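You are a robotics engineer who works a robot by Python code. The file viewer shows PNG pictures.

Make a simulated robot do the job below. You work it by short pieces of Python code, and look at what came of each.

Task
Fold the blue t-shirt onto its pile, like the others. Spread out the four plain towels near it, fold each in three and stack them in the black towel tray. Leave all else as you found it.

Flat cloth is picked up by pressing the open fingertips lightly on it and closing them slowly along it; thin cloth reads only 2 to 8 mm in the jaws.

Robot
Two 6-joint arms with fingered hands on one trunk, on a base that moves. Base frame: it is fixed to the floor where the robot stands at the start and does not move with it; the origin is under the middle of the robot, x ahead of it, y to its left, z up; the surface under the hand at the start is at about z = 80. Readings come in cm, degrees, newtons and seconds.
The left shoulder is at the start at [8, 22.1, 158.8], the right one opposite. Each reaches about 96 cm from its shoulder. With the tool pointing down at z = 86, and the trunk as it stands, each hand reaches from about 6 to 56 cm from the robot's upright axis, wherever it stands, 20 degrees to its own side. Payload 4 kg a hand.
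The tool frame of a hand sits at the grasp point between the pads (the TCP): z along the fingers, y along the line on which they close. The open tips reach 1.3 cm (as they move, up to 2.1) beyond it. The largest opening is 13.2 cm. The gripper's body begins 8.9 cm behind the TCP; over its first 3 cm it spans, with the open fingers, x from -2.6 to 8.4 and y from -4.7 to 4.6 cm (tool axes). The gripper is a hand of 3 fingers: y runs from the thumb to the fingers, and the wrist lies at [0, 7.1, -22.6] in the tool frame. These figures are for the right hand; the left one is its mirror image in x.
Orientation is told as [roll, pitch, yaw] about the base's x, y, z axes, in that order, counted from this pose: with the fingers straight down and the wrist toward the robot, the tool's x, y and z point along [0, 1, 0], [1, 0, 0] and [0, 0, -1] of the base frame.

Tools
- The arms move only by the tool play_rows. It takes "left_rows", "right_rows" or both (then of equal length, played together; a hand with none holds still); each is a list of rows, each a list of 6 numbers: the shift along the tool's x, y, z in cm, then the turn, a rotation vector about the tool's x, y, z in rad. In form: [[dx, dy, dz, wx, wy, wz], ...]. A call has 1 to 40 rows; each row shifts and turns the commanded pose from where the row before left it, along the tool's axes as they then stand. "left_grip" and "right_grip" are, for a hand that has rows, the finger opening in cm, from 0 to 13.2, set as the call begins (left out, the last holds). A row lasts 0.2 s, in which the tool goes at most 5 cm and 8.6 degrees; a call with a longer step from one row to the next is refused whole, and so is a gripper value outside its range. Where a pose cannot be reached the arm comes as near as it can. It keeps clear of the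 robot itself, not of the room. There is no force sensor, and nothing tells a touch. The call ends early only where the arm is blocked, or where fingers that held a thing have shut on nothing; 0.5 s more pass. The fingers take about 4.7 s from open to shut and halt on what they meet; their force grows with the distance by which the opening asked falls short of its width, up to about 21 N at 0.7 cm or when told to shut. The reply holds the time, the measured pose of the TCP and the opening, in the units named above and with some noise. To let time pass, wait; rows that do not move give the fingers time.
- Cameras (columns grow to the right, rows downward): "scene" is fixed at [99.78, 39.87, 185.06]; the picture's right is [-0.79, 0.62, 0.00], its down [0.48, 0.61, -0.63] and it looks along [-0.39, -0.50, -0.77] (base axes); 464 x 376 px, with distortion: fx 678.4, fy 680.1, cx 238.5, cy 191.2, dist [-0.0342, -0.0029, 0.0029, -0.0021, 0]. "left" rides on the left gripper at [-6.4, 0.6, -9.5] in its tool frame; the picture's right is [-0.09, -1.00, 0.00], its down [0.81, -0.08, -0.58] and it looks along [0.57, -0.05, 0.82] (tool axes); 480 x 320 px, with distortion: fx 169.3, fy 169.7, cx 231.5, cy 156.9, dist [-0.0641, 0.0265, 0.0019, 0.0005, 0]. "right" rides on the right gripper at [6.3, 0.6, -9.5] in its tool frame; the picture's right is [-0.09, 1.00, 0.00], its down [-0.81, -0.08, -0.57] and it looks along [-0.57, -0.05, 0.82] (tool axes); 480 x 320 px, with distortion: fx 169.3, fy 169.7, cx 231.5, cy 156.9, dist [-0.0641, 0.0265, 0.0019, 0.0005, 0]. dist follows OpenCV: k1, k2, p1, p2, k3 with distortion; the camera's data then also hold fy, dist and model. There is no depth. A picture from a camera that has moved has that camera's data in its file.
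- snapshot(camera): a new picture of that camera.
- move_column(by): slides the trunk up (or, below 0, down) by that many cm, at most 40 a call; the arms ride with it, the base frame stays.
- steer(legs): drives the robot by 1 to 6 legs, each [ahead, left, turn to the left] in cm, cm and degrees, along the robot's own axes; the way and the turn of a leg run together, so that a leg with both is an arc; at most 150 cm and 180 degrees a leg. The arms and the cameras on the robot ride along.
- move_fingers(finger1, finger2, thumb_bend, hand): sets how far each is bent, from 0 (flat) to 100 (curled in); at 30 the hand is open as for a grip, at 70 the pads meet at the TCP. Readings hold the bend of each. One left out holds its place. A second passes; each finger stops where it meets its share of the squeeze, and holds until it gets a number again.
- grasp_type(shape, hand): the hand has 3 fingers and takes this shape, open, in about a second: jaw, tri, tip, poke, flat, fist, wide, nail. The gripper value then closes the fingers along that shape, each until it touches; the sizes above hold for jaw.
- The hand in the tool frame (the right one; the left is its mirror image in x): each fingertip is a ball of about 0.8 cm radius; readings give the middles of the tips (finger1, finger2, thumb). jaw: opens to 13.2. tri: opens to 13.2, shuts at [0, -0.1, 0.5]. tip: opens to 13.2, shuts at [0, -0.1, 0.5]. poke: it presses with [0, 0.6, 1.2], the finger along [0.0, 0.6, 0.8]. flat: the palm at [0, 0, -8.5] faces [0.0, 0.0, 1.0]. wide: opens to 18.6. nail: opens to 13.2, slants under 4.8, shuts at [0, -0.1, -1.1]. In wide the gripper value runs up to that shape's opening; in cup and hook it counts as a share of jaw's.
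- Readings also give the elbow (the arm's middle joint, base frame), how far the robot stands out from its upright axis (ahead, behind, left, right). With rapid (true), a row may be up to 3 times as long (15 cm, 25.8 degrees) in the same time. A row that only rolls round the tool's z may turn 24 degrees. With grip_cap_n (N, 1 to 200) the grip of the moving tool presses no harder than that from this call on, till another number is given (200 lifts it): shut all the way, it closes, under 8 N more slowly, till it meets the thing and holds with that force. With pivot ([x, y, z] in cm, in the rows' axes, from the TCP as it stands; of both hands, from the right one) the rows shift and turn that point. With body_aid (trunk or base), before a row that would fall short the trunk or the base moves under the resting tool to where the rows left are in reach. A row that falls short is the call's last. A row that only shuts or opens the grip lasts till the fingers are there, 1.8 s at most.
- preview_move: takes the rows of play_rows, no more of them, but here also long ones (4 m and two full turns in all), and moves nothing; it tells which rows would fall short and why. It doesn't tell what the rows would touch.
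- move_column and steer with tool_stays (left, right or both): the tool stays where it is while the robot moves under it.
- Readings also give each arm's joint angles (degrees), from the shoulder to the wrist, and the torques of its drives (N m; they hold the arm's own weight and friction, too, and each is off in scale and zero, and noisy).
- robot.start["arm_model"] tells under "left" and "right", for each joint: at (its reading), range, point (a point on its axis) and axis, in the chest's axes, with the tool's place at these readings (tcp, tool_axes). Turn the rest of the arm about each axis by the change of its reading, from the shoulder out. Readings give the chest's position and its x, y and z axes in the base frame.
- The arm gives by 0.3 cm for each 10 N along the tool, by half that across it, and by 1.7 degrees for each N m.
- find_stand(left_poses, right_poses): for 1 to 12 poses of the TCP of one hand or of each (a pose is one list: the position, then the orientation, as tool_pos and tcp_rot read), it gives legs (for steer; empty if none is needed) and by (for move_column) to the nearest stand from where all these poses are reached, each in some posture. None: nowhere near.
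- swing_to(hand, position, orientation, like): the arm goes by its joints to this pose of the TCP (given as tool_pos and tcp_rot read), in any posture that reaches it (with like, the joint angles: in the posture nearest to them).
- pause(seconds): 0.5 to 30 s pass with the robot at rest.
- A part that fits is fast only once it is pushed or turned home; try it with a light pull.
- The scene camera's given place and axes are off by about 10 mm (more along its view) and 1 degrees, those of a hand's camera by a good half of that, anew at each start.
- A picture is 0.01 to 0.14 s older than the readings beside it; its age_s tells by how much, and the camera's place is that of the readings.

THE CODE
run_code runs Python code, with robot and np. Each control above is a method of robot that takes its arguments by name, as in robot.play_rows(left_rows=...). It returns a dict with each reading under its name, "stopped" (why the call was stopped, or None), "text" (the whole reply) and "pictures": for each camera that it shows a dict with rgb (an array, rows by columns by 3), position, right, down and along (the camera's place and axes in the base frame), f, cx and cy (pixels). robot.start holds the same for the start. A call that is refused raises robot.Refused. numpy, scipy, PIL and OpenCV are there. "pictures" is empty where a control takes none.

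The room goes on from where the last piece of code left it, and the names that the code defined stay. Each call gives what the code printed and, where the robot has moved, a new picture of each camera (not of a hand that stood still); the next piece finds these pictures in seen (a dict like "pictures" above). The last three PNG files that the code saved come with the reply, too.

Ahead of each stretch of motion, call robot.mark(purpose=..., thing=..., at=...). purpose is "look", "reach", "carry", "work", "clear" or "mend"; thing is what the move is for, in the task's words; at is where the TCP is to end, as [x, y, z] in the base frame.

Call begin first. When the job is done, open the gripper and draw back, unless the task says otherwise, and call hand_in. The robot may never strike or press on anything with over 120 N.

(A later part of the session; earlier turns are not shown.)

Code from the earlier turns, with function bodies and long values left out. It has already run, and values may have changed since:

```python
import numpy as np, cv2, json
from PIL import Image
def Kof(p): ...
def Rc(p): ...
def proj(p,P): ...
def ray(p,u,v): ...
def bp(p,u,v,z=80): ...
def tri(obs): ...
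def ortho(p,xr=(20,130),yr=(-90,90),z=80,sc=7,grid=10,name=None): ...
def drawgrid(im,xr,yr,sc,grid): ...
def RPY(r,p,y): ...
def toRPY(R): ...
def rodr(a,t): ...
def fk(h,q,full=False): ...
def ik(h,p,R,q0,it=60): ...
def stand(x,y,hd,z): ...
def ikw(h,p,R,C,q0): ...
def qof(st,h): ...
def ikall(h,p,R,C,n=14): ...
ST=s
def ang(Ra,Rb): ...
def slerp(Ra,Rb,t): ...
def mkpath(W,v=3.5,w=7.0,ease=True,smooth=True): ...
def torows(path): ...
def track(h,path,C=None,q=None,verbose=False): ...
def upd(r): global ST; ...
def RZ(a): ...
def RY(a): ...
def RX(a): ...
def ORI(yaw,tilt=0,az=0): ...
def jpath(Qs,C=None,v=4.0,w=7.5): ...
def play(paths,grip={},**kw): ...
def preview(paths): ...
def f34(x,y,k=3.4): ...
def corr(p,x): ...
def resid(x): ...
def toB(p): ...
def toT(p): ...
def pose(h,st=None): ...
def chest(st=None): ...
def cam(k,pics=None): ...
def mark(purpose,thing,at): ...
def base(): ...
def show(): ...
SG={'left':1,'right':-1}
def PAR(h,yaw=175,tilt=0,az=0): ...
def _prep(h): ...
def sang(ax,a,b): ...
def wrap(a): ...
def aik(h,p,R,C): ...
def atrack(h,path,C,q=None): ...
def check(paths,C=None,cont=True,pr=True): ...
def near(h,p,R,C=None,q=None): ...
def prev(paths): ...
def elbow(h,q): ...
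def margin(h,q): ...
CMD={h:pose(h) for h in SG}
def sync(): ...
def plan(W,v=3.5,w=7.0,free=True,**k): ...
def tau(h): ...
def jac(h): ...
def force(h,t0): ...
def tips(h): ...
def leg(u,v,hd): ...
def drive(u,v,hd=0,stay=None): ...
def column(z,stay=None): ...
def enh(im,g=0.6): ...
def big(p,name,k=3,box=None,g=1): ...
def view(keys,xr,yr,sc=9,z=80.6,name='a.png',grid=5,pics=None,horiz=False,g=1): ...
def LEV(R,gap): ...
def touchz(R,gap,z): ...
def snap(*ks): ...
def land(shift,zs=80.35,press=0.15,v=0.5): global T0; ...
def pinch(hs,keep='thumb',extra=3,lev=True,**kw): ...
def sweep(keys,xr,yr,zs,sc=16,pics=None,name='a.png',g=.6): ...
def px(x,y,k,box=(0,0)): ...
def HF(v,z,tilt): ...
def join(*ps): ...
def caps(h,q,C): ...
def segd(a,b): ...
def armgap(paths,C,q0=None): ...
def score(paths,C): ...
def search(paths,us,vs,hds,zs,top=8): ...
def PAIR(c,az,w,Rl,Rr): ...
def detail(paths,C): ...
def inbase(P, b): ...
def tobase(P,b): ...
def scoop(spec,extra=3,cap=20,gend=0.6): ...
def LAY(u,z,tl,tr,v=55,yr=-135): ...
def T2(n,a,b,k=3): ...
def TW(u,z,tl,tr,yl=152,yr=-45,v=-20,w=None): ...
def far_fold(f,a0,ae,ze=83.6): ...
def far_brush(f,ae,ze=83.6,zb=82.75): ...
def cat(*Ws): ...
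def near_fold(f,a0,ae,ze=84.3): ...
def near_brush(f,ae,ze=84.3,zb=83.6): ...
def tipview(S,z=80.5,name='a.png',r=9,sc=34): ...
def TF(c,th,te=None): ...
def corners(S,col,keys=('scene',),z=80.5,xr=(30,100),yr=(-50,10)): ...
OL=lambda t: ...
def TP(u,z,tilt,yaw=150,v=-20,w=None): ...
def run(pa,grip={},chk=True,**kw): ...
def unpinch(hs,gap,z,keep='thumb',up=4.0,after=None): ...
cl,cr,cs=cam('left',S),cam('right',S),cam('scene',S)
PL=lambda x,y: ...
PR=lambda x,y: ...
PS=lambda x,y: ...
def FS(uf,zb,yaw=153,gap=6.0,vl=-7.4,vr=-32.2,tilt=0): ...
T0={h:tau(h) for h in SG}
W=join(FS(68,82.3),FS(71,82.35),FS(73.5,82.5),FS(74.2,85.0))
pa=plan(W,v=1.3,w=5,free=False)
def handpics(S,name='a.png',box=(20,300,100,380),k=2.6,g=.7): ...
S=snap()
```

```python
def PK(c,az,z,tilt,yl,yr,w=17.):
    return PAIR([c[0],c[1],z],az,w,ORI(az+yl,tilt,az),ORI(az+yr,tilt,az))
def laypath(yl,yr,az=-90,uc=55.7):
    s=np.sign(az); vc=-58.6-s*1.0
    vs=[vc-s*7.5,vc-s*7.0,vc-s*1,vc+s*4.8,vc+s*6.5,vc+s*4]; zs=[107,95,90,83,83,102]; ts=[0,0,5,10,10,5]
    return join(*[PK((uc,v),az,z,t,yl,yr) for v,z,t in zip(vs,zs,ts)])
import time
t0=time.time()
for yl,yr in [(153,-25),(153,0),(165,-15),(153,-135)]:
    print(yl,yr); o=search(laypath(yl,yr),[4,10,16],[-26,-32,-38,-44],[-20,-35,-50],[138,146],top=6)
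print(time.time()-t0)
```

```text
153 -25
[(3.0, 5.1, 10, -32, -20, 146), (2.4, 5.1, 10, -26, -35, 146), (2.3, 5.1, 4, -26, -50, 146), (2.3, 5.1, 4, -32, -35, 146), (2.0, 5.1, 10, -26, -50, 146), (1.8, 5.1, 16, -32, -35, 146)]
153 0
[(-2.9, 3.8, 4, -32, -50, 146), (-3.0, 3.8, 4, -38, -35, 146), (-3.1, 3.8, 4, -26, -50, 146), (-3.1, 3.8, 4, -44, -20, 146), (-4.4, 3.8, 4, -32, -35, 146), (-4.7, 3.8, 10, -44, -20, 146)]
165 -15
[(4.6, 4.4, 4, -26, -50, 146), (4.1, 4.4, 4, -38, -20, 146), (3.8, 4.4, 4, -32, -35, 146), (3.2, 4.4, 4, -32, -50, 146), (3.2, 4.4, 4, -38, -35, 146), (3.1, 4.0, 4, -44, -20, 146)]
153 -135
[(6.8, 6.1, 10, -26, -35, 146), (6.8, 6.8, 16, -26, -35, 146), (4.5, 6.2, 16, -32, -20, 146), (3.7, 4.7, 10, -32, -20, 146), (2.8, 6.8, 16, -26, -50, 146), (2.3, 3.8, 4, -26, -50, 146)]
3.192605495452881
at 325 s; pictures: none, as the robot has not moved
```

```python
for yl,yr in [(140,-140),(150,-145),(155,-150)]:
    print(yl,yr); o=search(laypath(yl,yr),[8,12,16,20],[-16,-20,-24,-28],[-20,-30,-40,-50],[138,144,150],top=8)
detail(laypath(140,-140),stand(14,-22,-35,144))
cl,cr,cs=cam('left',S),cam('right',S),cam('scene',S)
PL=lambda x,y:(cl,*px(x,y,2.2,(60,20))); PR=lambda x,y:(cr,*px(x-792,y,2.2,(60,20))); PS=lambda x,y:(cs,*px(x,y,5,(80,110)))
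for n,o in [('far fold L',[PL(186,152),PS(545,885),PR(1138,532)]),('hem L',[PL(163,205),PS(560,818)]),('far fold R',[PL(556,450),PR(1061,182)]),('hem R',[PR(1086,238),PS(8,468)]),('near L',[PL(40,377),PS(830,570),PR(1330,537)]),('near R',[PR(1480,160),PS(235,226)])]:
    X,e=tri(o); print(n,X.round(1),e)
```

```text
140 -140
[(10.1, 6.2, 20, -16, -50, 150), (9.4, 6.2, 20, -20, -40, 150), (6.9, 6.2, 20, -20, -50, 150), (6.1, 6.2, 20, -16, -40, 144), (6.1, 6.2, 20, -24, -40, 150), (5.8, 6.2, 16, -20, -50, 150), (5.1, 6.2, 16, -24, -40, 150), (4.9, 6.2, 20, -28, -30, 150)]
150 -145
[(15.1, 7.2, 20, -16, -50, 150), (14.4, 7.2, 20, -20, -40, 150), (12.1, 7.2, 20, -20, -50, 150), (11.3, 7.2, 20, -24, -40, 150), (11.2, 7.2, 20, -24, -30, 150), (11.0, 7.2, 16, -20, -50, 150), (10.5, 7.2, 20, -16, -40, 144), (10.4, 6.1, 12, -20, -50, 150)]
155 -150
[(17.5, 8.0, 20, -16, -50, 150), (15.6, 7.7, 20, -20, -40, 150), (14.6, 7.5, 20, -20, -50, 150), (13.5, 6.5, 16, -20, -50, 150), (12.9, 5.4, 12, -20, -50, 150), (12.9, 5.9, 16, -24, -40, 150), (12.3, 7.0, 20, -24, -40, 150), (11.8, 4.8, 12, -24, -40, 150)]
   left [ -11.   28.   98.   44. -113.  119.] [ 96.  87.  49. 120.   2.  53.]
   left [ -11.   22.   86.   40. -100.  106.] [ 96.  77.  61. 124.  15.  66.]
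   left [-14.  26.  71.  43. -86.  99.] [ 93.  83.  53. 121.  29.  73.]
   left [-17.  35.  42.  50. -68.  84.] [ 90.  89.  24. 114.  47.  88.]
   left [-18.  39.  34.  51. -65.  81.] [ 89.  85.  16. 113.  50.  91.]
   left [-17.  35.  75.  42. -94. 111.] [ 90.  89.  57. 122.  21.  61.]
   right [ -34.    7.  130.  -30. -106. -147.] [ 73.  47.  17. 134.   9.  25.]
   right [ -34.   -3.  118.  -29.  -87. -137.] [ 73.  31.  29. 135.  28.  35.]
   right [ -27.   -4.  110.  -31.  -74. -139.] [ 80.  29.  37. 133.  41.  33.]
   right [ -21.   -4.   96.  -36.  -59. -137.] [ 86.  30.  51. 128.  56.  35.]
   right [ -18.   -3.   96.  -34.  -57. -140.] [ 89.  31.  51. 130.  58.  32.]
   right [ -19.    4.  123.  -25.  -89. -155.] [ 88.  43.  24. 139.  26.  17.]
  gap 6.163654009976535
far fold L [71.  -3.4 81.1] [array([-4.7,  1. ]), array([-0.5, -0.4]), array([-1.3, -1.6])]
hem L [69.5 -4.9 82. ] [array([-0.4,  1.3]), array([-0.2,  0.7])]
far fold R [ 83.  -30.5  81.1] [array([ 0.1, -0. ]), array([0.3, 0.1])]
hem R [ 81.4 -29.1  82.1] [array([0.8, 0.4]), array([-0.4,  0.1])]
near L [ 55.9 -10.   82.1] [array([-1.4, -0.8]), array([-0.6, -0.6]), array([ 0. , -0.4])]
near R [ 68.5 -37.4  81.3] [array([-3.1,  0.2]), array([ 0.3, -1. ])]
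at 325 s; pictures: none, as the robot has not moved
```

```python
def laypath(yl,yr,az=-90,uc=55.7,w=19.):
    s=np.sign(az); vc=-58.6-s*1.0
    vs=[vc-s*7.5,vc-s*7.0,vc-s*1,vc+s*4.8,vc+s*6.5,vc+s*4]; zs=[105,95,90,83,83,98]; ts=[-5,-5,0,5,5,0]
    return join(*[PK((uc,v),az,z,t,yl,yr,w) for v,z,t in zip(vs,zs,ts)])
for yl,yr in [(165,-10),(10,-10),(165,-160)]:
    print(yl,yr); o=search(laypath(yl,yr),[8,12,16,20],[-16,-22,-28,-34],[-10,-20,-30,-40,-50],[144,150,156],top=8)
# pick-up from the present stand
az=23.4; ce=np.array([77.15,-16.95]); n_=np.array([np.cos(np.radians(az)),np.sin(np.radians(az))])
for yl,yr in [(10,-10),(140,-10)]:
    P=join(PK(ce-1.6*n_,az,82.3,-10,yl,yr,19),PK(ce-4*n_,az,83,-20,yl,yr,19),PK(ce-9*n_,az,92,-10,yl,yr,19),PK(ce-14*n_,az-15,104,-10,yl,yr,19))
    for st in [(8.4,-20.3,0,138),(8.4,-20.3,0,144),(14,-22,0,144),(18,-22,0,150),(16,-28,10,150)]:
        print(yl,yr,st,score(P,stand(*st)))
```

```text
165 -10
[(14.4, 6.1, 12, -34, -50, 156), (13.8, 6.1, 12, -34, -40, 156), (12.4, 6.1, 16, -34, -50, 156), (11.9, 6.1, 16, -34, -40, 156), (11.3, 6.1, 8, -34, -50, 156), (11.2, 6.1, 16, -34, -30, 156), (10.2, 6.1, 20, -34, -50, 156), (10.1, 6.1, 20, -34, -40, 156)]
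10 -10
[(-99.0, -99, 8, -16, -10, 144), (-99.0, -99, 8, -16, -10, 150), (-99.0, -99, 8, -16, -10, 156), (-99.0, -99, 8, -16, -20, 144), (-99.0, -99, 8, -16, -20, 150), (-99.0, -99, 8, -16, -20, 156), (-99.0, -99, 8, -16, -30, 144), (-99.0, -99, 8, -16, -30, 150)]
165 -160
[(18.1, 7.1, 20, -22, -50, 156), (16.7, 8.2, 20, -16, -50, 150), (16.7, 5.6, 20, -28, -50, 156), (14.7, 5.1, 12, -22, -50, 150), (14.7, 6.2, 20, -28, -40, 156), (13.4, 6.2, 16, -22, -50, 150), (17.5, 4.4, 16, -28, -50, 156), (12.6, 7.2, 20, -22, -50, 150)]
10 -10 (8.4, -20.3, 0, 138) (-99.0, -99)
10 -10 (8.4, -20.3, 0, 144) (-99.0, -99)
10 -10 (14, -22, 0, 144) (-99.0, -99)
10 -10 (18, -22, 0, 150) (-99.0, -99)
10 -10 (16, -28, 10, 150) (-99.0, -99)
140 -10 (8.4, -20.3, 0, 138) (-99.0, -99)
140 -10 (8.4, -20.3, 0, 144) (-99.0, -99)
140 -10 (14, -22, 0, 144) (-99.0, -99)
140 -10 (18, -22, 0, 150) (-99.0, -99)
140 -10 (16, -28, 10, 150) (-99.0, -99)
at 325 s; pictures: none, as the robot has not moved
```

```python
def pickpath(ce,az,yl,yr,w=19):
    n_=np.array([np.cos(np.radians(az)),np.sin(np.radians(az))]); P=[]
    for d,z,t in [(1.6,82.3,10),(3.7,82.8,20)]:
        Q=PAIR([*(ce-d*n_),z],az,w,ORI(az+yl,t,az+yl),ORI(az+yr,t,az+yr)); P.append(Q)
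    return join(*P)
for st in [(8.4,-20.3,0,138),(8.4,-20.3,0,146),(14,-30,0,146),(14,-36,0,146),(14,-36,10,146),(16,-40,10,146),(16,-40,20,146),(12,-40,0,142)]:
    print(st,[(yl,score(pickpath(ce,az,yl,-165),stand(*st))) for yl in (135,145,155)])
for yl,yr in [(155,-165),(150,-170)]:
    print(yl,yr); o=search(laypath(yl,yr),[8,12,16,20],[-22,-28,-34,-40],[-20,-30,-40,-50],[146,152],top=12)
```

```text
(8.4, -20.3, 0, 138) [(135, (1.5, 5.0)), (145, (-8.6, -99)), (155, (2.7, 5.3))]
(8.4, -20.3, 0, 146) [(135, (-99.0, -99)), (145, (-99.0, -99)), (155, (-99.0, -99))]
(14, -30, 0, 146) [(135, (-99.0, -99)), (145, (-99.0, -99)), (155, (-99.0, -99))]
(14, -36, 0, 146) [(135, (-99.0, -99)), (145, (-99.0, -99)), (155, (-99.0, -99))]
(14, -36, 10, 146) [(135, (-99.0, -99)), (145, (-99.0, -99)), (155, (-99.0, -99))]
(16, -40, 10, 146) [(135, (-99.0, -99)), (145, (-99.0, -99)), (155, (-99.0, -99))]
(16, -40, 20, 146) [(135, (-2.6, 5.0)), (145, (-2.6, 5.1)), (155, (-2.6, 5.3))]
(12, -40, 0, 142) [(135, (-99.0, -99)), (145, (-99.0, -99)), (155, (-99.0, -99))]
155 -165
[(13.5, 5.9, 16, -22, -50, 152), (12.8, 7.1, 20, -22, -50, 152), (10.7, 7.3, 20, -22, -40, 152), (9.2, 4.2, 16, -28, -50, 152), (8.6, 3.1, 12, -28, -50, 152), (8.1, 5.4, 20, -28, -50, 152), (8.0, 3.7, 12, -28, -40, 152), (6.7, 4.7, 16, -28, -40, 152), (6.2, 4.1, 8, -22, -50, 146), (8.3, 2.0, 8, -28, -50, 152), (5.9, 5.1, 12, -22, -50, 146), (5.8, 5.9, 20, -28, -40, 152)]
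150 -170
[(10.7, 5.5, 16, -22, -50, 152), (9.9, 6.7, 20, -22, -50, 152), (6.3, 3.8, 16, -28, -50, 152), (5.9, 2.7, 12, -28, -50, 152), (5.8, 7.0, 20, -22, -40, 152), (5.2, 3.3, 12, -28, -40, 152), (5.1, 5.0, 20, -28, -50, 152), (5.6, 1.6, 8, -28, -50, 152), (3.8, 3.7, 8, -22, -50, 146), (3.8, 4.3, 16, -28, -40, 152), (3.5, 4.7, 12, -22, -50, 146), (2.8, 5.5, 20, -28, -40, 152)]
at 325 s; pictures: none, as the robot has not moved
```

```python
def SC(h,pf,zb,dz,yaw,gap=6.0):
    "scoop pose: two fingertips at pf with bottom zb, thumb dz lower"
    t=np.degrees(np.arcsin((dz+0.1)/(gap+1.65))); R=ORI(yaw,t,yaw)
    return (np.array([pf[0],pf[1],zb+0.8])-R@[0,gap/2+.8,.55],R)
def rot2(p,c,a): return np.array(c)+(RZ(a)@np.r_[np.array(p)-c,0])[:2]
e_=np.array([-n_[1],n_[0]])
pfR=ce-5.0*n_-10.8*e_; piv=ce-8*n_+7*e_
print(pfR,piv,rot2(pfR,piv,-az))
Wr=[SC('right',pfR,84.5,0.8,az-158),SC('right',pfR,82.4,1.0,az-158),SC('right',pfR,81.4,1.0,az-158)]
pl=pose('left')
Wl=[(np.array([75,-8.5,87.]),pl[1]),(np.array([73,-8,87.2]),pl[1]),(np.array([72.5,-8,87.2]),pl[1])]
pa=plan({'left':Wl,'right':Wr},v=[2.5,1.5,0.6]); check(pa)
T0={h:tau(h) for h in SG}
mark('mend','orange towel: slide it square',Wr[-1][0])
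run(pa)
print(tips('right').round(1),force('right',T0['right']))
W={'right':[SC('right',rot2(pfR,piv,-a),81.4,1.0,az-a-158) for a in (8,16,az)]}
pa=plan(W,v=1.6,w=5,free=False); check(pa)
mark('mend','orange towel: slide it square',W['right'][-1][0])
run(pa)
print(tips('right').round(1),force('right',T0['right']))
S=snap()
big(S['scene'],'s.png',5,box=(80,110,280,310),g=.8)
handpics(S,box=(20,300,60,420),k=2.2)
view(['left','right'],(50,82),(-42,2),sc=17,z=81.5,pics=S,name='b.png',g=.8,horiz=True)
```

```text
[ 76.85042409 -28.84748941] [ 67.02792776 -13.70290075] [ 70.02792776 -31.50290075]
left n 8 margin 13 (row 8 j6) maxstep 4 q0 [-8.0, 28.0, 72.0, 14.0, -62.0, 158.0] qend [-7.0, 19.0, 87.0, 13.0, -68.0, 159.0] elbow zmin 104 wrist umax 71 zmin 109
right n 8 margin 12 (row 0 j6) maxstep 7 q0 [-9.0, 28.0, 71.0, 13.0, -62.0, 160.0] qend [-13.0, 43.0, 40.0, 20.0, -57.0, 140.0] elbow zmin 107 wrist umax 77 zmin 106
[[ 77.7 -29.7  82.3]
 [ 76.  -28.   82.4]
 [ 82.3 -23.4  81.3]] [ 0.7  0.7 -3.2]
right n 7 margin 4 (row 7 j6) maxstep 6 q0 [-13.0, 43.0, 40.0, 20.0, -57.0, 140.0] qend [-12.0, 27.0, 68.0, 6.0, -64.0, 168.0] elbow zmin 106 wrist umax 77 zmin 106
[[ 70.4 -32.6  82.3]
 [ 69.5 -30.4  82.3]
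 [ 77.1 -28.7  81.3]] [0.6 0.9 1.6]
at 329 s; pictures: scene, right, left, s.png, a.png, b.png
```

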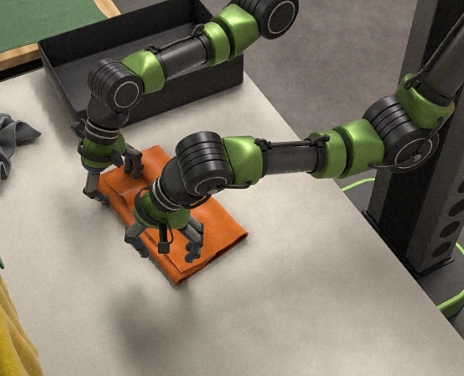

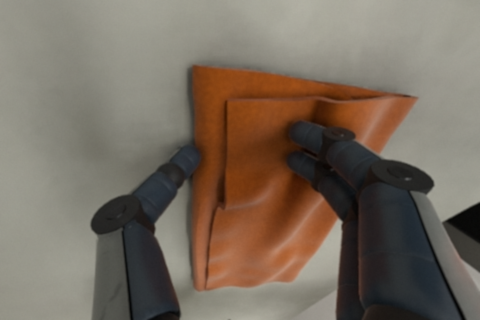

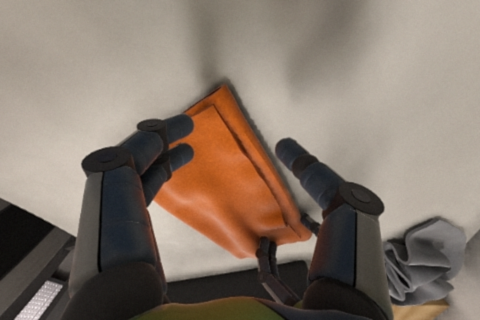

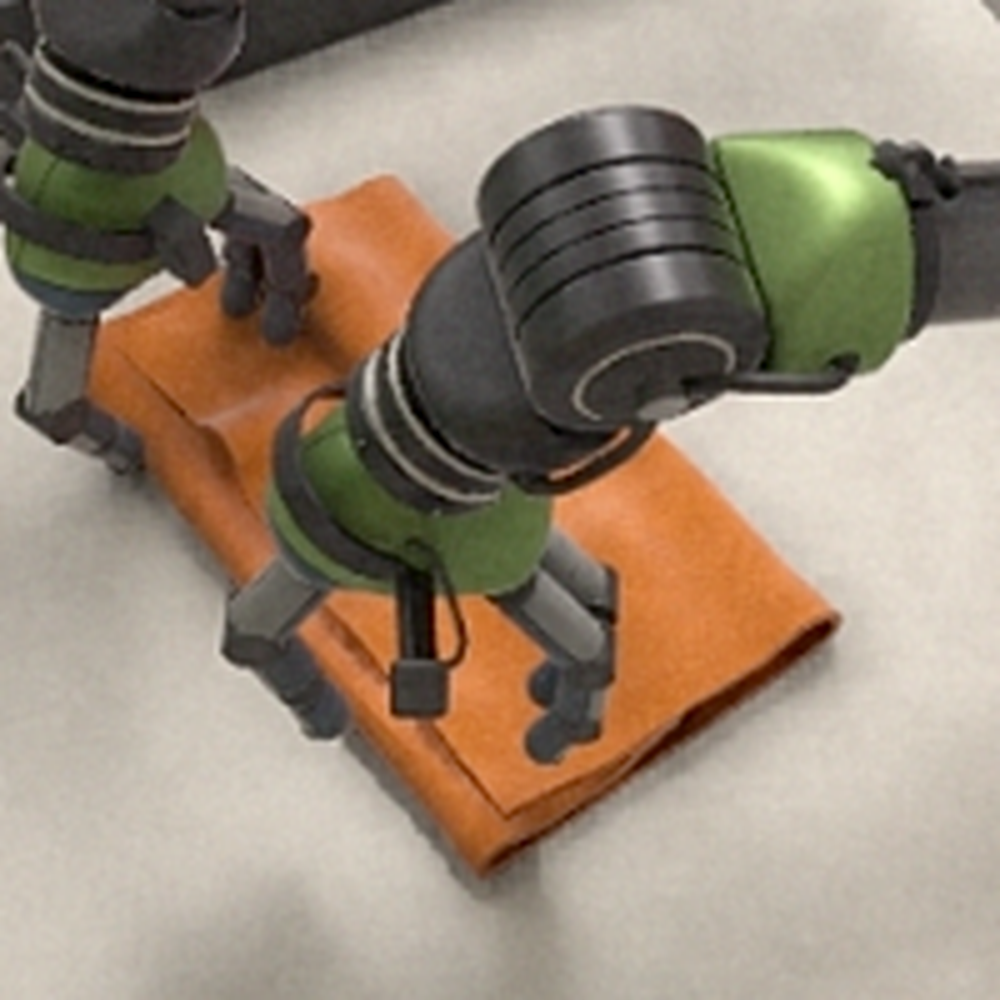

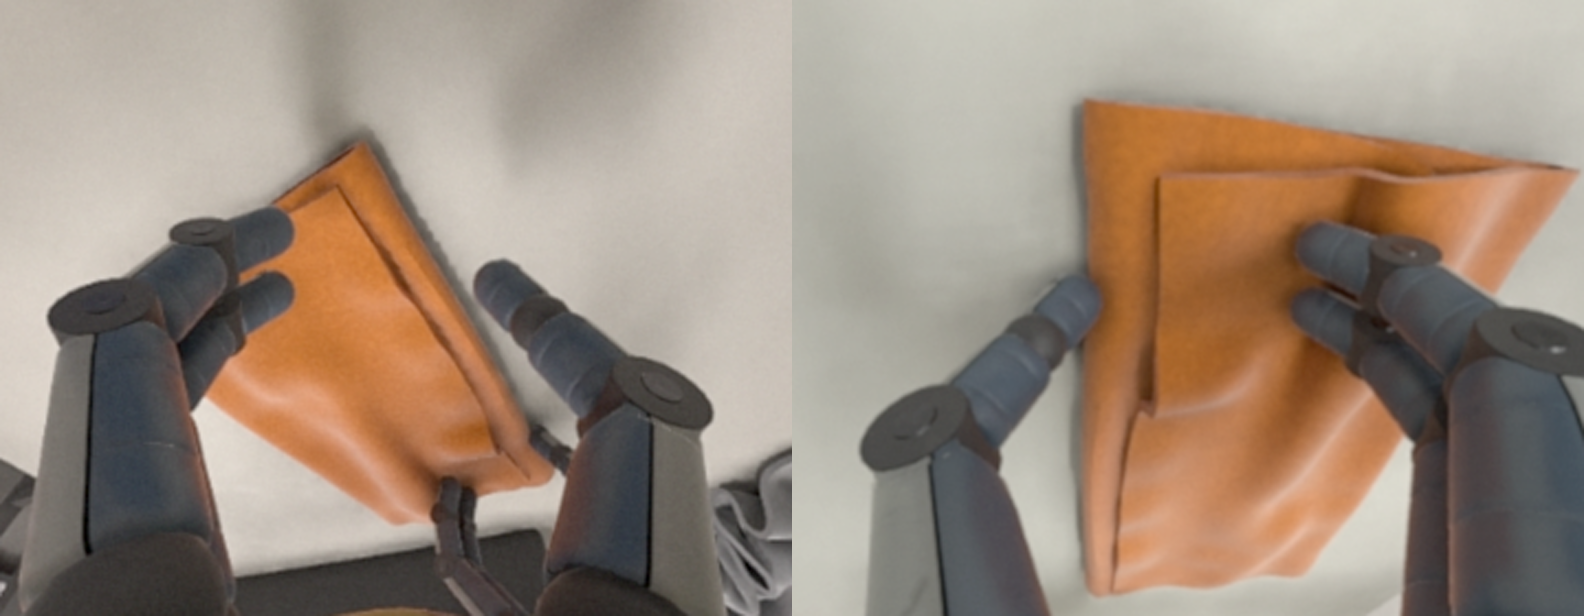

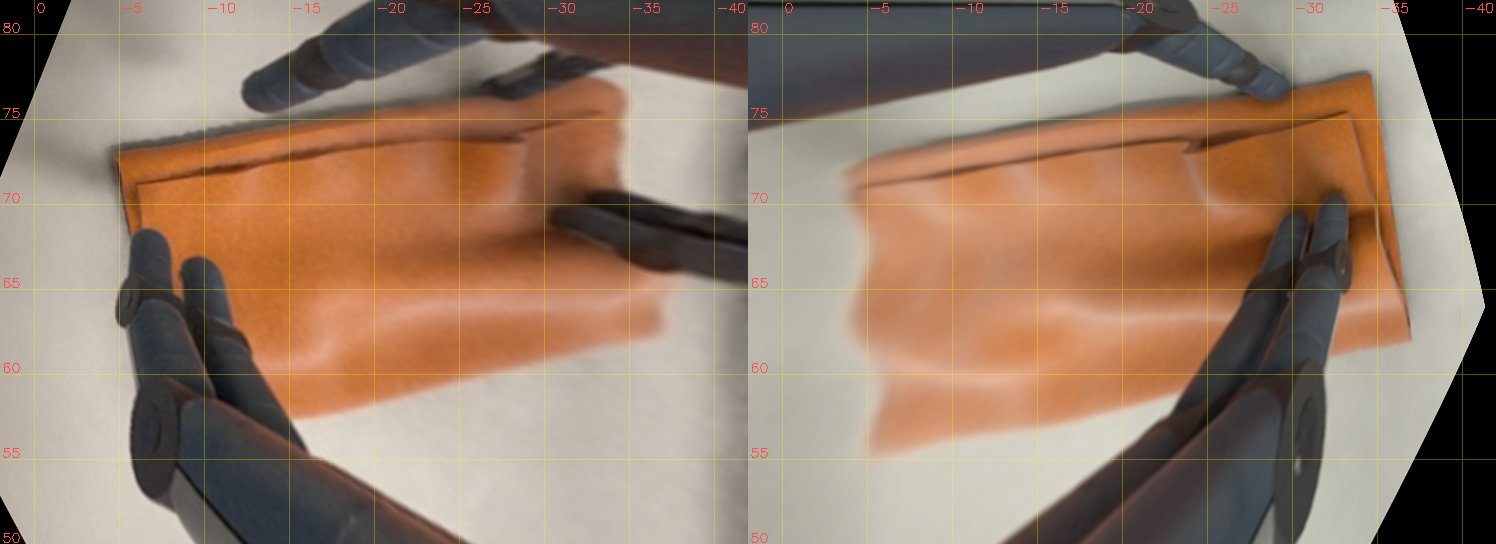

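```python
pfL=(68.5,-10.0); pfR=(71.3,-31.3)
Wl=[SC('left',pfL,83.4,1.25,160),SC('left',pfL,82.0,1.25,160),SC('left',pfL,81.3,1.25,160)]
Wr=[SC('right',(70.6,-31.4),82.2,1.1,-158),SC('right',pfR,82.0,1.25,-158),SC('right',pfR,81.3,1.25,-158)]
pa=plan({'left':Wl,'right':Wr},v=[2,1,0.5],free=False); check(pa)
mark('reach','folded orange towel',Wl[-1][0]*.5+Wr[-1][0]*.5)
T0={h:tau(h) for h in SG}
run(pa)
for h in SG: print(tips(h).round(2),force(h,T0[h]))
S=snap('left','right'); handpics(S,box=(20,300,60,420),k=2.2)
```

```text
left n 8 margin -1 (row 4 j6) maxstep 5 q0 [-7.0, 19.0, 87.0, 13.0, -68.0, 159.0] qend [-13.0, 26.0, 70.0, 4.0, -66.0, 172.0] elbow zmin 104 wrist umax 69 zmin 105
right n 8 margin 4 (row 4 j6) maxstep 3 q0 [-12.0, 27.0, 68.0, 6.0, -64.0, 168.0] qend [-12.0, 31.0, 61.0, 6.0, -63.0, 168.0] elbow zmin 106 wrist umax 72 zmin 105
[[ 68.92  -8.86  82.28]
 [ 68.12 -11.12  82.34]
 [ 75.64 -12.63  81.06]] [ 0.  -0.5  1.5]
[[ 71.67 -32.45  82.29]
 [ 70.79 -30.19  82.33]
 [ 78.25 -28.49  81.06]] [-1.2 -1.2  2.7]
at 332 s; pictures: scene, right, left, a.png
```

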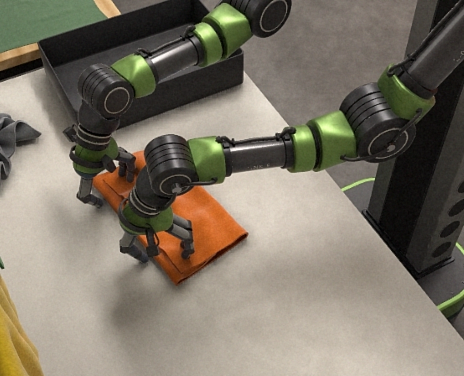

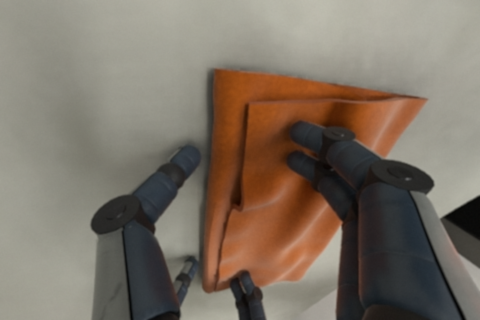

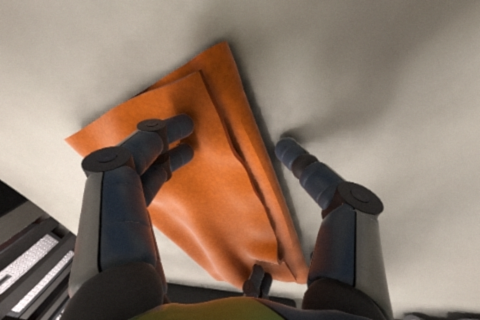

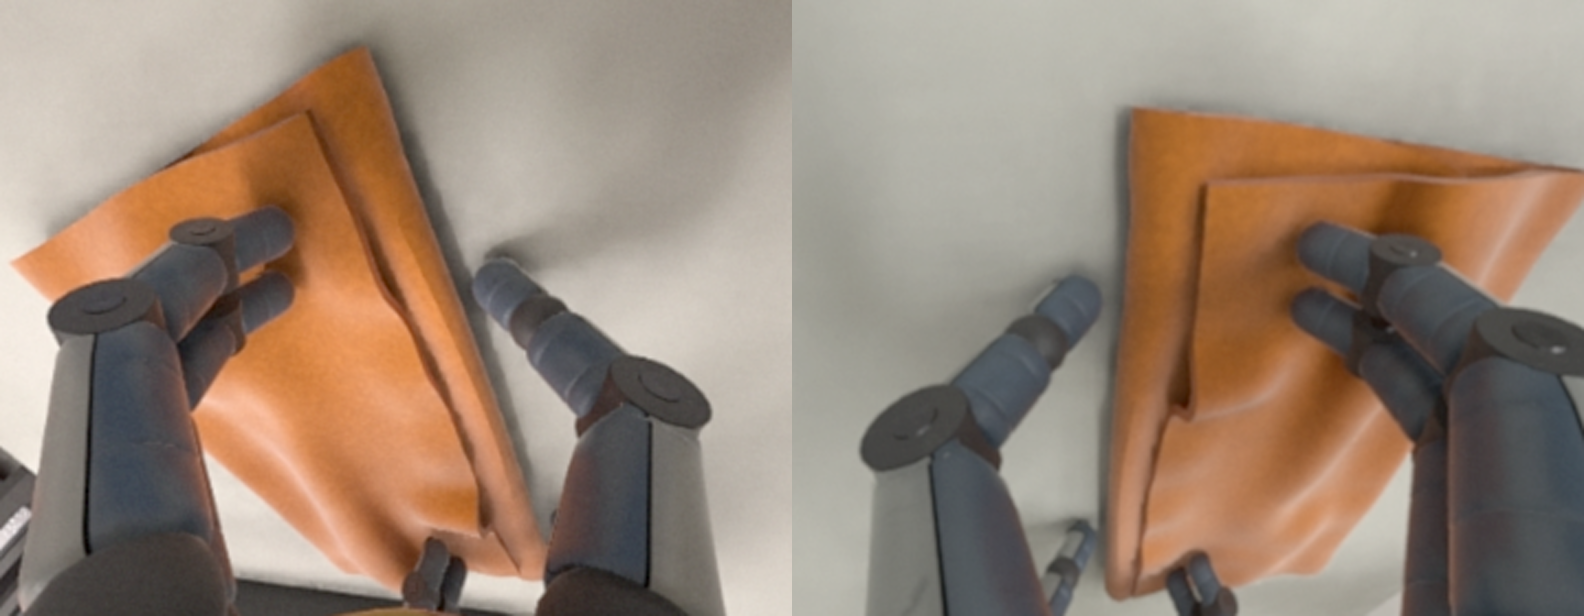

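```python
mark('work','folded orange towel: pinch the far fold',pose('left')[0]*.5+pose('right')[0]*.5)
scoop({'left':(156,'fingers',1.3,0.12),'right':(-158,'fingers',1.3,0.12)})
show()
S=snap('left','right'); handpics(S,box=(20,300,60,420),k=2.2)
```

```text
left gap 0.67 bend [71.0, 70.0, 65.0] pos [ 69.67 -10.69  82.26] F [-0.1 -2.5  0.9]
right gap 0.72 bend [71.0, 71.0, 64.0] pos [ 72.37 -30.75  82.3 ] F [-2.2  1.8  1.9]
t 335.5 stopped None base(T) [  8.4 -20.3  -0.4] chest z 138.16
  left [ 69.67 -10.69  82.26] z [-0.32  0.13 -0.94] y [-0.86  0.38  0.34] gap 0.67 q [-13.0, 28.0, 67.0, 4.0, -75.0, 170.0]
  right [ 72.37 -30.75  82.3 ] z [-0.32 -0.12 -0.94] y [-0.87 -0.35  0.34] gap 0.72 q [-12.0, 33.0, 59.0, 4.0, -72.0, 169.0]
at 335 s; pictures: scene, right, left, a.png
```

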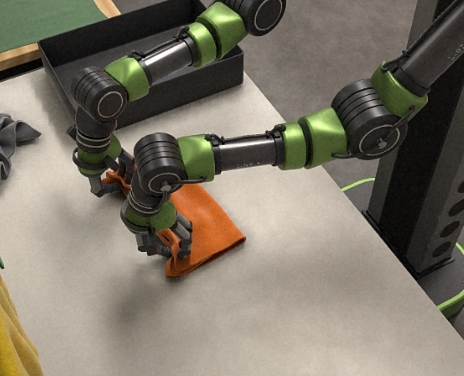

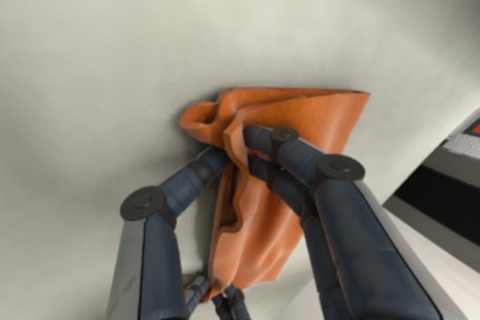

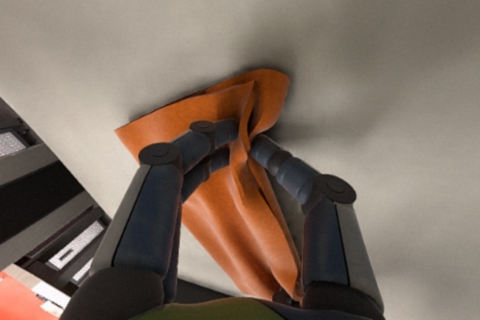

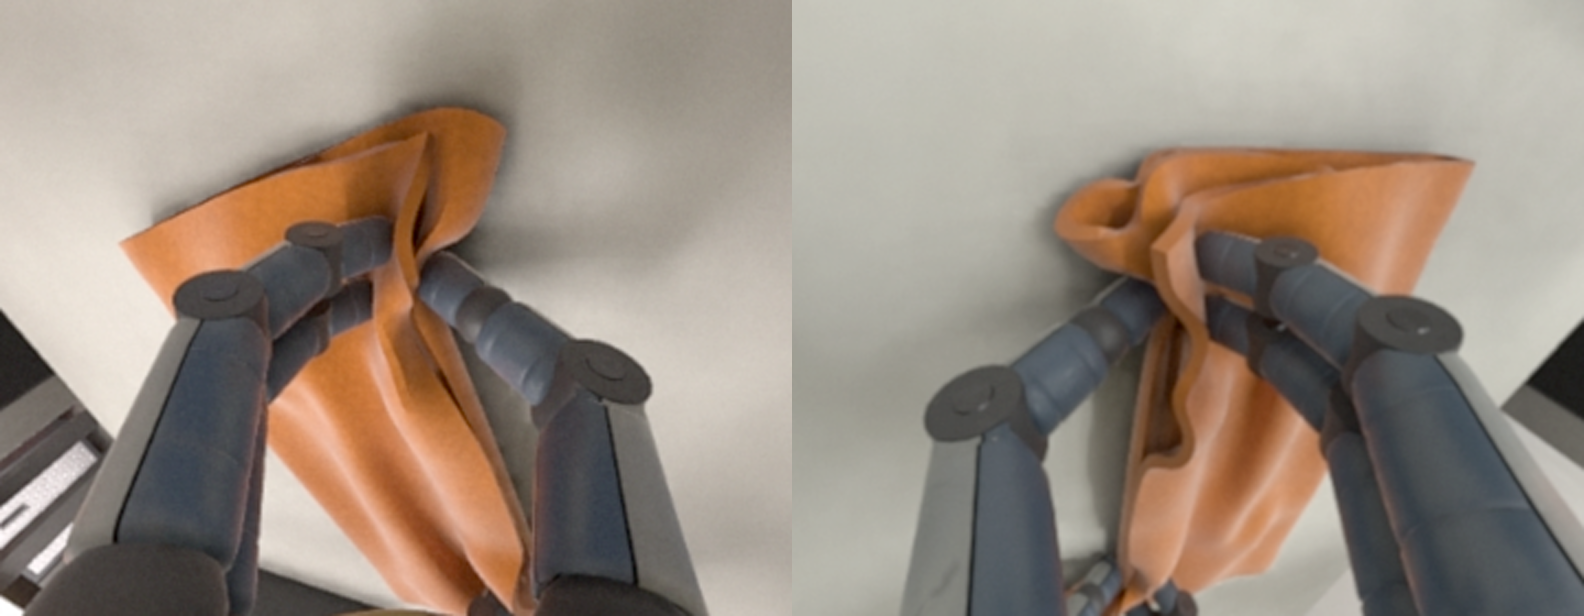

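```python
TS=(16,-22,-50); ZT=152; yl,yr,wP=150,-165,19.6
H=PK((55.7,-50.0),-90,97.5+ZT-138.15,-5,yl,yr,wP)
b0=base()
Hc=inbase(tobase(H,TS),b0); Hc={h:(Hc[h][0]-[0,0,ZT-138.15],Hc[h][1]) for h in Hc}
W=join(PK((69.5,-20.5),6,87,-16,yl,yr,20),PK((64,-18.5),-4,94.5,-10,yl,yr,wP),Hc)
pa=plan(W,v=[2,3,3.5],free=False); check(pa); print(armgap(pa,chest()))
LP=laypath(yl,yr,w=wP); LP={h:[H[h]]+LP[h] for h in H}
print(score(LP,stand(*TS,ZT))); detail(LP,stand(*TS,ZT))
```

```text
left n 14 margin 3 (row 0 j6) maxstep 6 q0 [-13.0, 28.0, 66.0, 4.0, -75.0, 169.0] qend [4.0, 17.0, 109.0, 38.0, -112.0, 126.0] elbow zmin 103 wrist umax 71 zmin 106
right n 14 margin -61 (row 14 j6) maxstep 9 q0 [-12.0, 34.0, 57.0, 4.0, -71.0, 169.0] qend [-46.0, 11.0, 118.0, -35.0, -111.0, 233.0] elbow zmin 102 wrist umax 73 zmin 106
6.704093350006808
(3.2, 6.3)
   left [   4.   17.  109.   38. -112.  126.] [103.  70.  38. 126.   3.  46.]
   left [   4.   13.  103.   36. -104.  120.] [103.  63.  44. 128.  11.  52.]
   left [  3.  11.  89.  35. -90. 111.] [104.  58.  58. 129.  25.  61.]
   left [ -0.  16.  73.  38. -76. 105.] [107.  68.  55. 126.  39.  67.]
   left [ -3.  27.  43.  48. -58.  90.] [104.  86.  25. 116.  57.  82.]
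   left [ -4.  31.  36.  49. -55.  88.] [103.  93.  18. 115.  60.  84.]
   left [ -4.  22.  77.  36. -83. 114.] [103.  79.  59. 128.  32.  58.]
   right [ -45.   11.  118.  -35. -110. -127.] [ 62.  48.  29. 129.   5.  45.]
   right [ -45.    6.  112.  -33. -102. -121.] [ 62.  42.  35. 131.  13.  51.]
   right [ -45.    3.   99.  -32.  -87. -113.] [ 62.  38.  48. 132.  28.  59.]
   right [ -39.    3.   89.  -36.  -76. -112.] [ 68.  40.  58. 128.  39.  60.]
   right [ -34.    7.   71.  -44.  -61. -106.] [ 73.  47.  53. 120.  54.  66.]
   right [ -31.    8.   70.  -44.  -59. -107.] [ 76.  49.  52. 120.  56.  65.]
   right [ -32.    6.   99.  -33.  -82. -125.] [ 75.  45.  48. 131.  33.  47.]
  gap 6.332717294881611
at 335 s; pictures: none, as the robot has not moved
```

```python
def qn(h,p,R,C,q6=150):
    S_=[a for a in aik(h,p,R,C) if a[4]<0 and abs(a[3])<100 and a[2]>0]
    if not S_: return None
    a=max(S_,key=lambda a:margin(h,a)[:5].min()).copy(); a[5]=q6+wrap(a[5]-q6); return a
def evalst(P,C):
    m=99; q6={'left':[],'right':[]}
    for h in P:
        for p,R in P[h]:
            q=qn(h,p,R,C)
            if q is None: return None
            m=min(m,margin(h,q)[:5].min()); q6[h].append(q[5])
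    return m,max(q6['right']),max(q6['left'])
def lay2(yl,yr,az=-90,uc=55.7,w=19.6,lean=(0,0),ts=(-5,-5,0,-5,-5)):
    vc=-57.6; vs=[vc+7.5,vc+7.0,vc+1,vc-4.2,vc-5.5]; zs=[103,94,89.5,83,83]; out=[]
    for v,z,t in zip(vs,zs,ts):
        P=PK((uc,v),az,z,t,yl,yr,w)
        P['right']=(P['right'][0],RZ(lean[1])@RY(-lean[0])@RZ(-lean[1])@P['right'][1]); out.append(P)
    return join(*out)
res=[]
for lean in [(0,0),(15,0),(15,180),(15,90),(15,-90)]:
    P=lay2(170,-135,lean=lean); r=[]
    for u in (20,25):
        for v in (-22,-16,-10,-4,2):
            for hd in (-20,-30,-40,-50,-60):
                for z in (132,138,144):
                    e=evalst(P,stand(u,v,hd,z))
                    if e and e[0]>1: r.append((round(e[1]),round(e[0]),round(e[2]),u,v,hd,z))
    r.sort(); print(lean,r[:6])
```

```text
(0, 0) [(186, 4, 159, 25, -4, -60, 132), (186, 14, 157, 25, -4, -60, 138), (189, 8, 155, 20, -4, -60, 132), (190, 16, 152, 20, -4, -60, 138), (191, 1, 160, 25, -10, -60, 132), (191, 5, 154, 25, -10, -40, 138)]
(15, 0) [(189, 15, 157, 25, -4, -60, 138), (191, 8, 159, 25, -4, -60, 132), (191, 9, 158, 25, -4, -50, 132), (192, 16, 152, 20, -4, -60, 138), (193, 8, 155, 20, -4, -60, 132), (193, 11, 153, 25, -10, -50, 144)]
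(15, 180) [(185, 5, 157, 25, -4, -60, 138), (188, 8, 152, 20, -4, -60, 138), (190, 2, 156, 25, -10, -60, 138), (192, 9, 153, 25, -10, -50, 144), (192, 11, 153, 25, -10, -60, 144), (193, 1, 151, 20, -10, -50, 138)]
(15, 90) [(191, 7, 157, 25, -4, -60, 138), (194, 11, 152, 20, -4, -60, 138), (194, 13, 153, 25, -10, -50, 144), (194, 15, 153, 25, -10, -60, 144), (195, 2, 155, 20, -4, -60, 132), (196, 3, 156, 25, -10, -50, 138)]
(15, -90) [(184, 8, 159, 25, -4, -60, 132), (184, 10, 158, 25, -4, -50, 132), (187, 15, 157, 25, -4, -60, 138), (188, 8, 155, 20, -4, -60, 132), (190, 2, 160, 25, -10, -60, 132), (191, 5, 159, 25, -10, -50, 132)]
at 335 s; pictures: none, as the robot has not moved
```

```python
def SCT(pt,zb,dz,yaw,gap=6.0,cap=20):
    "scoop pose with the thumb on the cloth at pt (bottom zb), fingers dz lower"
    t=min(cap,np.degrees(np.arcsin(min(1,(dz-0.1)/(gap+1.65))))); R=ORI(yaw,t,yaw+180)
    return (np.array([pt[0],pt[1],zb+0.8])-R@[0,-gap/2-.85,.45],R)
def ev2(P,C,q6={'left':130,'right':60}):
    m=99; Q={}
    for h in P:
        Q[h]=[]
        for p,R in P[h]:
            q=qn(h,p,R,C,q6[h])
            if q is None: return -99,-99
            m=min(m,margin(h,q).min()); Q[h].append(q)
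    g=min(min(segd(a,b) for a in caps('left',ql,C) for b in caps('right',qr,C)) for ql,qr in zip(Q['left'],Q['right'])) if (len(P)==2 and m>-5) else (99 if len(P)==1 else -99)
    return round(float(m),1),round(float(g),1)
def srch(P,us,vs,hds,zs,top=6,**k):
    o=[(*ev2(P,stand(u,v,hd,z),**k),u,v,hd,z) for u in us for v in vs for hd in hds for z in zs]
    o.sort(key=lambda r:-min(r[0],3*r[1])); print(o[:top]); return o
for yr in (-10,-25,-40,-70,-90):
    P={'left':[CMD['left']]*2,'right':[SCT((71.3,-30.5),81.35,1.3,9+yr),SCT((71.3,-30.5),81.35,1.3,9+yr,0.7,15)]}
    print('pick',yr); srch(P,(8.4,14,18,22),(-20.3,-24,-28,-32),(0,-10),(138.15,144))
    print('lay'); srch(lay2(165,yr),(12,16,20,24),(-22,-28,-34,-40),(-10,-20,-30,-40,-50),(138,144,150,156))
```

```text
pick -10
[(-2.0, 5.6, 22, -28, 0, 144), (-99, -99, 8.4, -20.3, 0, 138.15), (-99, -99, 8.4, -20.3, 0, 144), (-99, -99, 8.4, -20.3, -10, 138.15), (-99, -99, 8.4, -20.3, -10, 144), (-99, -99, 8.4, -24, 0, 138.15)]
lay
[(18.2, 6.7, 16, -40, -30, 156), (18.2, 6.7, 20, -40, -40, 156), (16.5, 6.7, 12, -34, -50, 156), (16.3, 6.7, 16, -40, -40, 156), (15.8, 6.7, 16, -34, -40, 156), (15.6, 6.7, 12, -40, -30, 156)]
pick -25
[(1.7, 7.2, 22, -32, 0, 144), (-1.7, 7.2, 22, -32, -10, 138.15), (-3.7, 7.2, 18, -32, 0, 138.15), (-4.1, 7.2, 22, -28, 0, 144), (-99, -99, 8.4, -20.3, 0, 138.15), (-99, -99, 8.4, -20.3, 0, 144)]
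lay
[(20.8, 7.6, 16, -34, -40, 156), (19.3, 7.6, 20, -34, -50, 156), (18.8, 7.6, 16, -34, -50, 156), (18.5, 7.6, 16, -28, -50, 156), (18.2, 7.6, 16, -40, -30, 156), (18.2, 7.6, 20, -40, -40, 156)]
pick -40
[(3.2, 9.2, 22, -24, -10, 144), (2.5, 9.2, 22, -32, 0, 144), (2.4, 9.2, 18, -24, 0, 144), (0.9, 9.2, 18, -28, 0, 144), (-0.6, 9.2, 22, -20.3, -10, 144), (-0.9, 9.2, 18, -20.3, 0, 144)]
lay
[(24.7, 8.9, 20, -28, -50, 156), (23.0, 8.9, 16, -28, -50, 156), (20.8, 8.9, 16, -34, -40, 156), (19.3, 8.9, 20, -34, -50, 156), (18.8, 8.9, 16, -34, -50, 156), (18.2, 8.9, 24, -22, -50, 156)]
pick -70
[(17.4, 10.5, 22, -32, -10, 144), (15.4, 10.5, 14, -32, 0, 144), (15.4, 10.5, 18, -32, 0, 144), (15.1, 10.5, 22, -32, 0, 144), (14.4, 10.5, 18, -32, -10, 144), (14.2, 10.5, 18, -32, -10, 138.15)]
lay
[(20.6, 9.7, 16, -28, -50, 156), (19.6, 9.7, 20, -22, -50, 150), (19.3, 9.7, 20, -28, -50, 156), (18.7, 9.7, 16, -22, -50, 150), (15.9, 9.7, 20, -28, -50, 150), (15.8, 9.7, 24, -28, -40, 156)]
pick -90
[(17.6, 10.2, 14, -32, -10, 144), (17.5, 10.2, 18, -32, -10, 144), (17.4, 10.2, 22, -32, -10, 144), (16.2, 10.2, 14, -32, -10, 138.15), (16.0, 10.2, 18, -32, -10, 138.15), (16.0, 10.2, 22, -32, -10, 138.15)]
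lay
[(11.3, 9.3, 24, -22, -50, 156), (8.1, 9.3, 20, -22, -50, 156), (7.9, 9.3, 24, -22, -50, 150), (7.5, 9.3, 24, -22, -40, 150), (5.6, 9.3, 20, -22, -50, 150), (4.8, 9.3, 20, -22, -40, 150)]
at 335 s; pictures: none, as the robot has not moved
```

```python
for yr in (-30,-35,-45):
  for cap in (9,14):
    P={'left':[CMD['left']]*3,'right':[SCT((71.5,-30.3),84,1.3,9+yr,6,cap),SCT((71.5,-30.3),81.35,1.3,9+yr,6,cap),SCT((71.5,-30.3),81.35,1.3,9+yr,0.7,cap)]}
    print('pick',yr,cap); srch(P,(12,14,16,18,20,22),(-20.3,-24,-28,-32),(0,-10,-20),(138.15,),top=5); srch(P,(16,18,20,22,24),(-20.3,-24,-28,-32),(0,-10,-20),(144,148),top=5)
```

```text
pick -30 9
[(-99, -99, 12, -20.3, 0, 138.15), (-99, -99, 12, -20.3, -10, 138.15), (-99, -99, 12, -20.3, -20, 138.15), (-99, -99, 12, -24, 0, 138.15), (-99, -99, 12, -24, -10, 138.15)]
[(3.7, 7.1, 24, -32, 0, 148), (-0.2, 7.1, 24, -28, 0, 148), (-0.3, 7.1, 22, -24, 0, 148), (-1.3, 7.1, 24, -28, -10, 144), (-1.6, 7.1, 22, -32, 0, 144)]
pick -30 14
[(-99, -99, 12, -20.3, 0, 138.15), (-99, -99, 12, -20.3, -10, 138.15), (-99, -99, 12, -20.3, -20, 138.15), (-99, -99, 12, -24, 0, 138.15), (-99, -99, 12, -24, -10, 138.15)]
[(3.6, 7.6, 24, -32, 0, 148), (-0.2, 7.6, 24, -28, 0, 148), (-0.3, 7.6, 22, -24, 0, 148), (-1.3, 7.6, 24, -28, -10, 144), (-1.6, 7.6, 22, -32, 0, 144)]
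pick -35 9
[(-1.6, 7.7, 16, -32, 0, 138.15), (-4.5, 7.7, 22, -32, -10, 138.15), (-99, -99, 12, -20.3, 0, 138.15), (-99, -99, 12, -20.3, -10, 138.15), (-99, -99, 12, -20.3, -20, 138.15)]
[(4.5, 7.7, 24, -32, 0, 148), (3.6, 7.7, 22, -28, 0, 148), (2.4, 7.7, 20, -32, 0, 144), (0.6, 7.7, 24, -28, 0, 148), (0.1, 7.7, 22, -24, 0, 148)]
pick -35 14
[(-1.6, 8.3, 16, -32, 0, 138.15), (-4.5, 8.3, 22, -32, -10, 138.15), (-99, -99, 12, -20.3, 0, 138.15), (-99, -99, 12, -20.3, -10, 138.15), (-99, -99, 12, -20.3, -20, 138.15)]
[(4.5, 8.3, 24, -32, 0, 148), (3.6, 8.3, 22, -28, 0, 148), (2.4, 8.3, 20, -32, 0, 144), (0.6, 8.3, 24, -28, 0, 148), (0.1, 8.3, 22, -24, 0, 148)]
pick -45 9
[(0.5, 8.9, 20, -32, -10, 138.15), (0.4, 8.9, 22, -28, -20, 138.15), (-0.0, 8.9, 18, -28, -10, 138.15), (-0.4, 8.9, 16, -32, 0, 138.15), (-0.8, 8.9, 14, -28, 0, 138.15)]
[(8.9, 8.9, 22, -32, 0, 148), (6.7, 8.9, 24, -32, 0, 148), (5.1, 8.9, 22, -28, 0, 148), (4.9, 8.9, 24, -32, -10, 144), (4.8, 8.9, 24, -24, -10, 148)]
pick -45 14
[(0.5, 9.6, 20, -32, -10, 138.15), (0.4, 9.6, 22, -28, -20, 138.15), (-0.0, 9.6, 18, -28, -10, 138.15), (-0.4, 9.6, 16, -32, 0, 138.15), (-0.8, 9.6, 14, -28, 0, 138.15)]
[(8.9, 9.6, 22, -32, 0, 148), (6.7, 9.6, 24, -32, 0, 148), (5.1, 9.6, 22, -28, 0, 148), (4.9, 9.6, 24, -32, -10, 144), (4.8, 9.6, 24, -24, -10, 148)]
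at 335 s; pictures: none, as the robot has not moved
```

```python
def unscoop_path(h,yaw,inner,dz,gap,cap=20,g0=None):
    g0=ST[h+'_finger_gap'] if g0 is None else g0; p,R=CMD[h]; az=yaw if inner=='fingers' else yaw+180
    loc=lambda g:np.array([0,g/2+.8,.55]) if inner=='fingers' else np.array([0,-g/2-.85,.45])
    tip=p+R@loc(g0); L=[(p,R)]; n=int(np.ceil((gap-g0)/0.56))+1
    for i in range(1,n+1):
        g=min(gap,g0+0.56*(i-0.5)); t=min(cap,np.degrees(np.arcsin(min(1,dz/(g+1.65))))); Ri=ORI(yaw,t,az); L.append((tip-Ri@loc(g),Ri))
    return L
L=unscoop_path('right',-158,'fingers',1.15,6.0)
up=mkpath({'right':[L[-1],(L[-1][0]+[0,0,3.0],ORI(-150,4,-150)),(np.array([74.0,-31.5,88.]),ORI(-95,0,0))]},2.5,8.0)['right']
pa={'right':L+up[1:]}
check(pa)
PP={'left':[CMD['left']],'right':[pa['right'][-1]]}
for st in [(8.4,-20.3,0,138.15),(15,-25,0,138.15),(22,-30,0,138.15),(22,-30,0,148)]: print(st,ev2(PP,stand(*st)))
mark('mend','folded orange towel: new grip for the right hand',pa['right'][-1][0])
run(pa,{'right':6.0})
show()
S=snap()
big(S['scene'],'s.png',5,box=(80,110,280,310),g=.8)
handpics(S,box=(20,300,60,420),k=2.2)
```

```text
right n 22 margin 3 (row 2 j6) maxstep 8 q0 [-12.0, 34.0, 57.0, 4.0, -71.0, 169.0] qend [-4.0, 31.0, 69.0, 40.0, -92.0, 103.0] elbow zmin 106 wrist umax 74 zmin 105
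(8.4, -20.3, 0, 138.15) (3.1, 7.8)
(15, -25, 0, 138.15) (6.3, 7.8)
(22, -30, 0, 138.15) (11.1, 7.8)
(22, -30, 0, 148) (13.1, 7.8)
t 340.5 stopped None base(T) [  8.4 -20.3  -0.4] chest z 138.16
  left [ 69.68 -10.63  82.25] z [-0.32  0.14 -0.94] y [-0.86  0.37  0.35] gap 0.65 q [-13.0, 28.0, 67.0, 4.0, -75.0, 170.0]
  right [ 74.   -31.54  88.01] z [-0.  0. -1.] y [-0.09 -1.   -0.  ] gap 6.07 q [-4.0, 31.0, 70.0, 40.0, -93.0, 104.0]
at 341 s; pictures: scene, right, s.png, a.png
```

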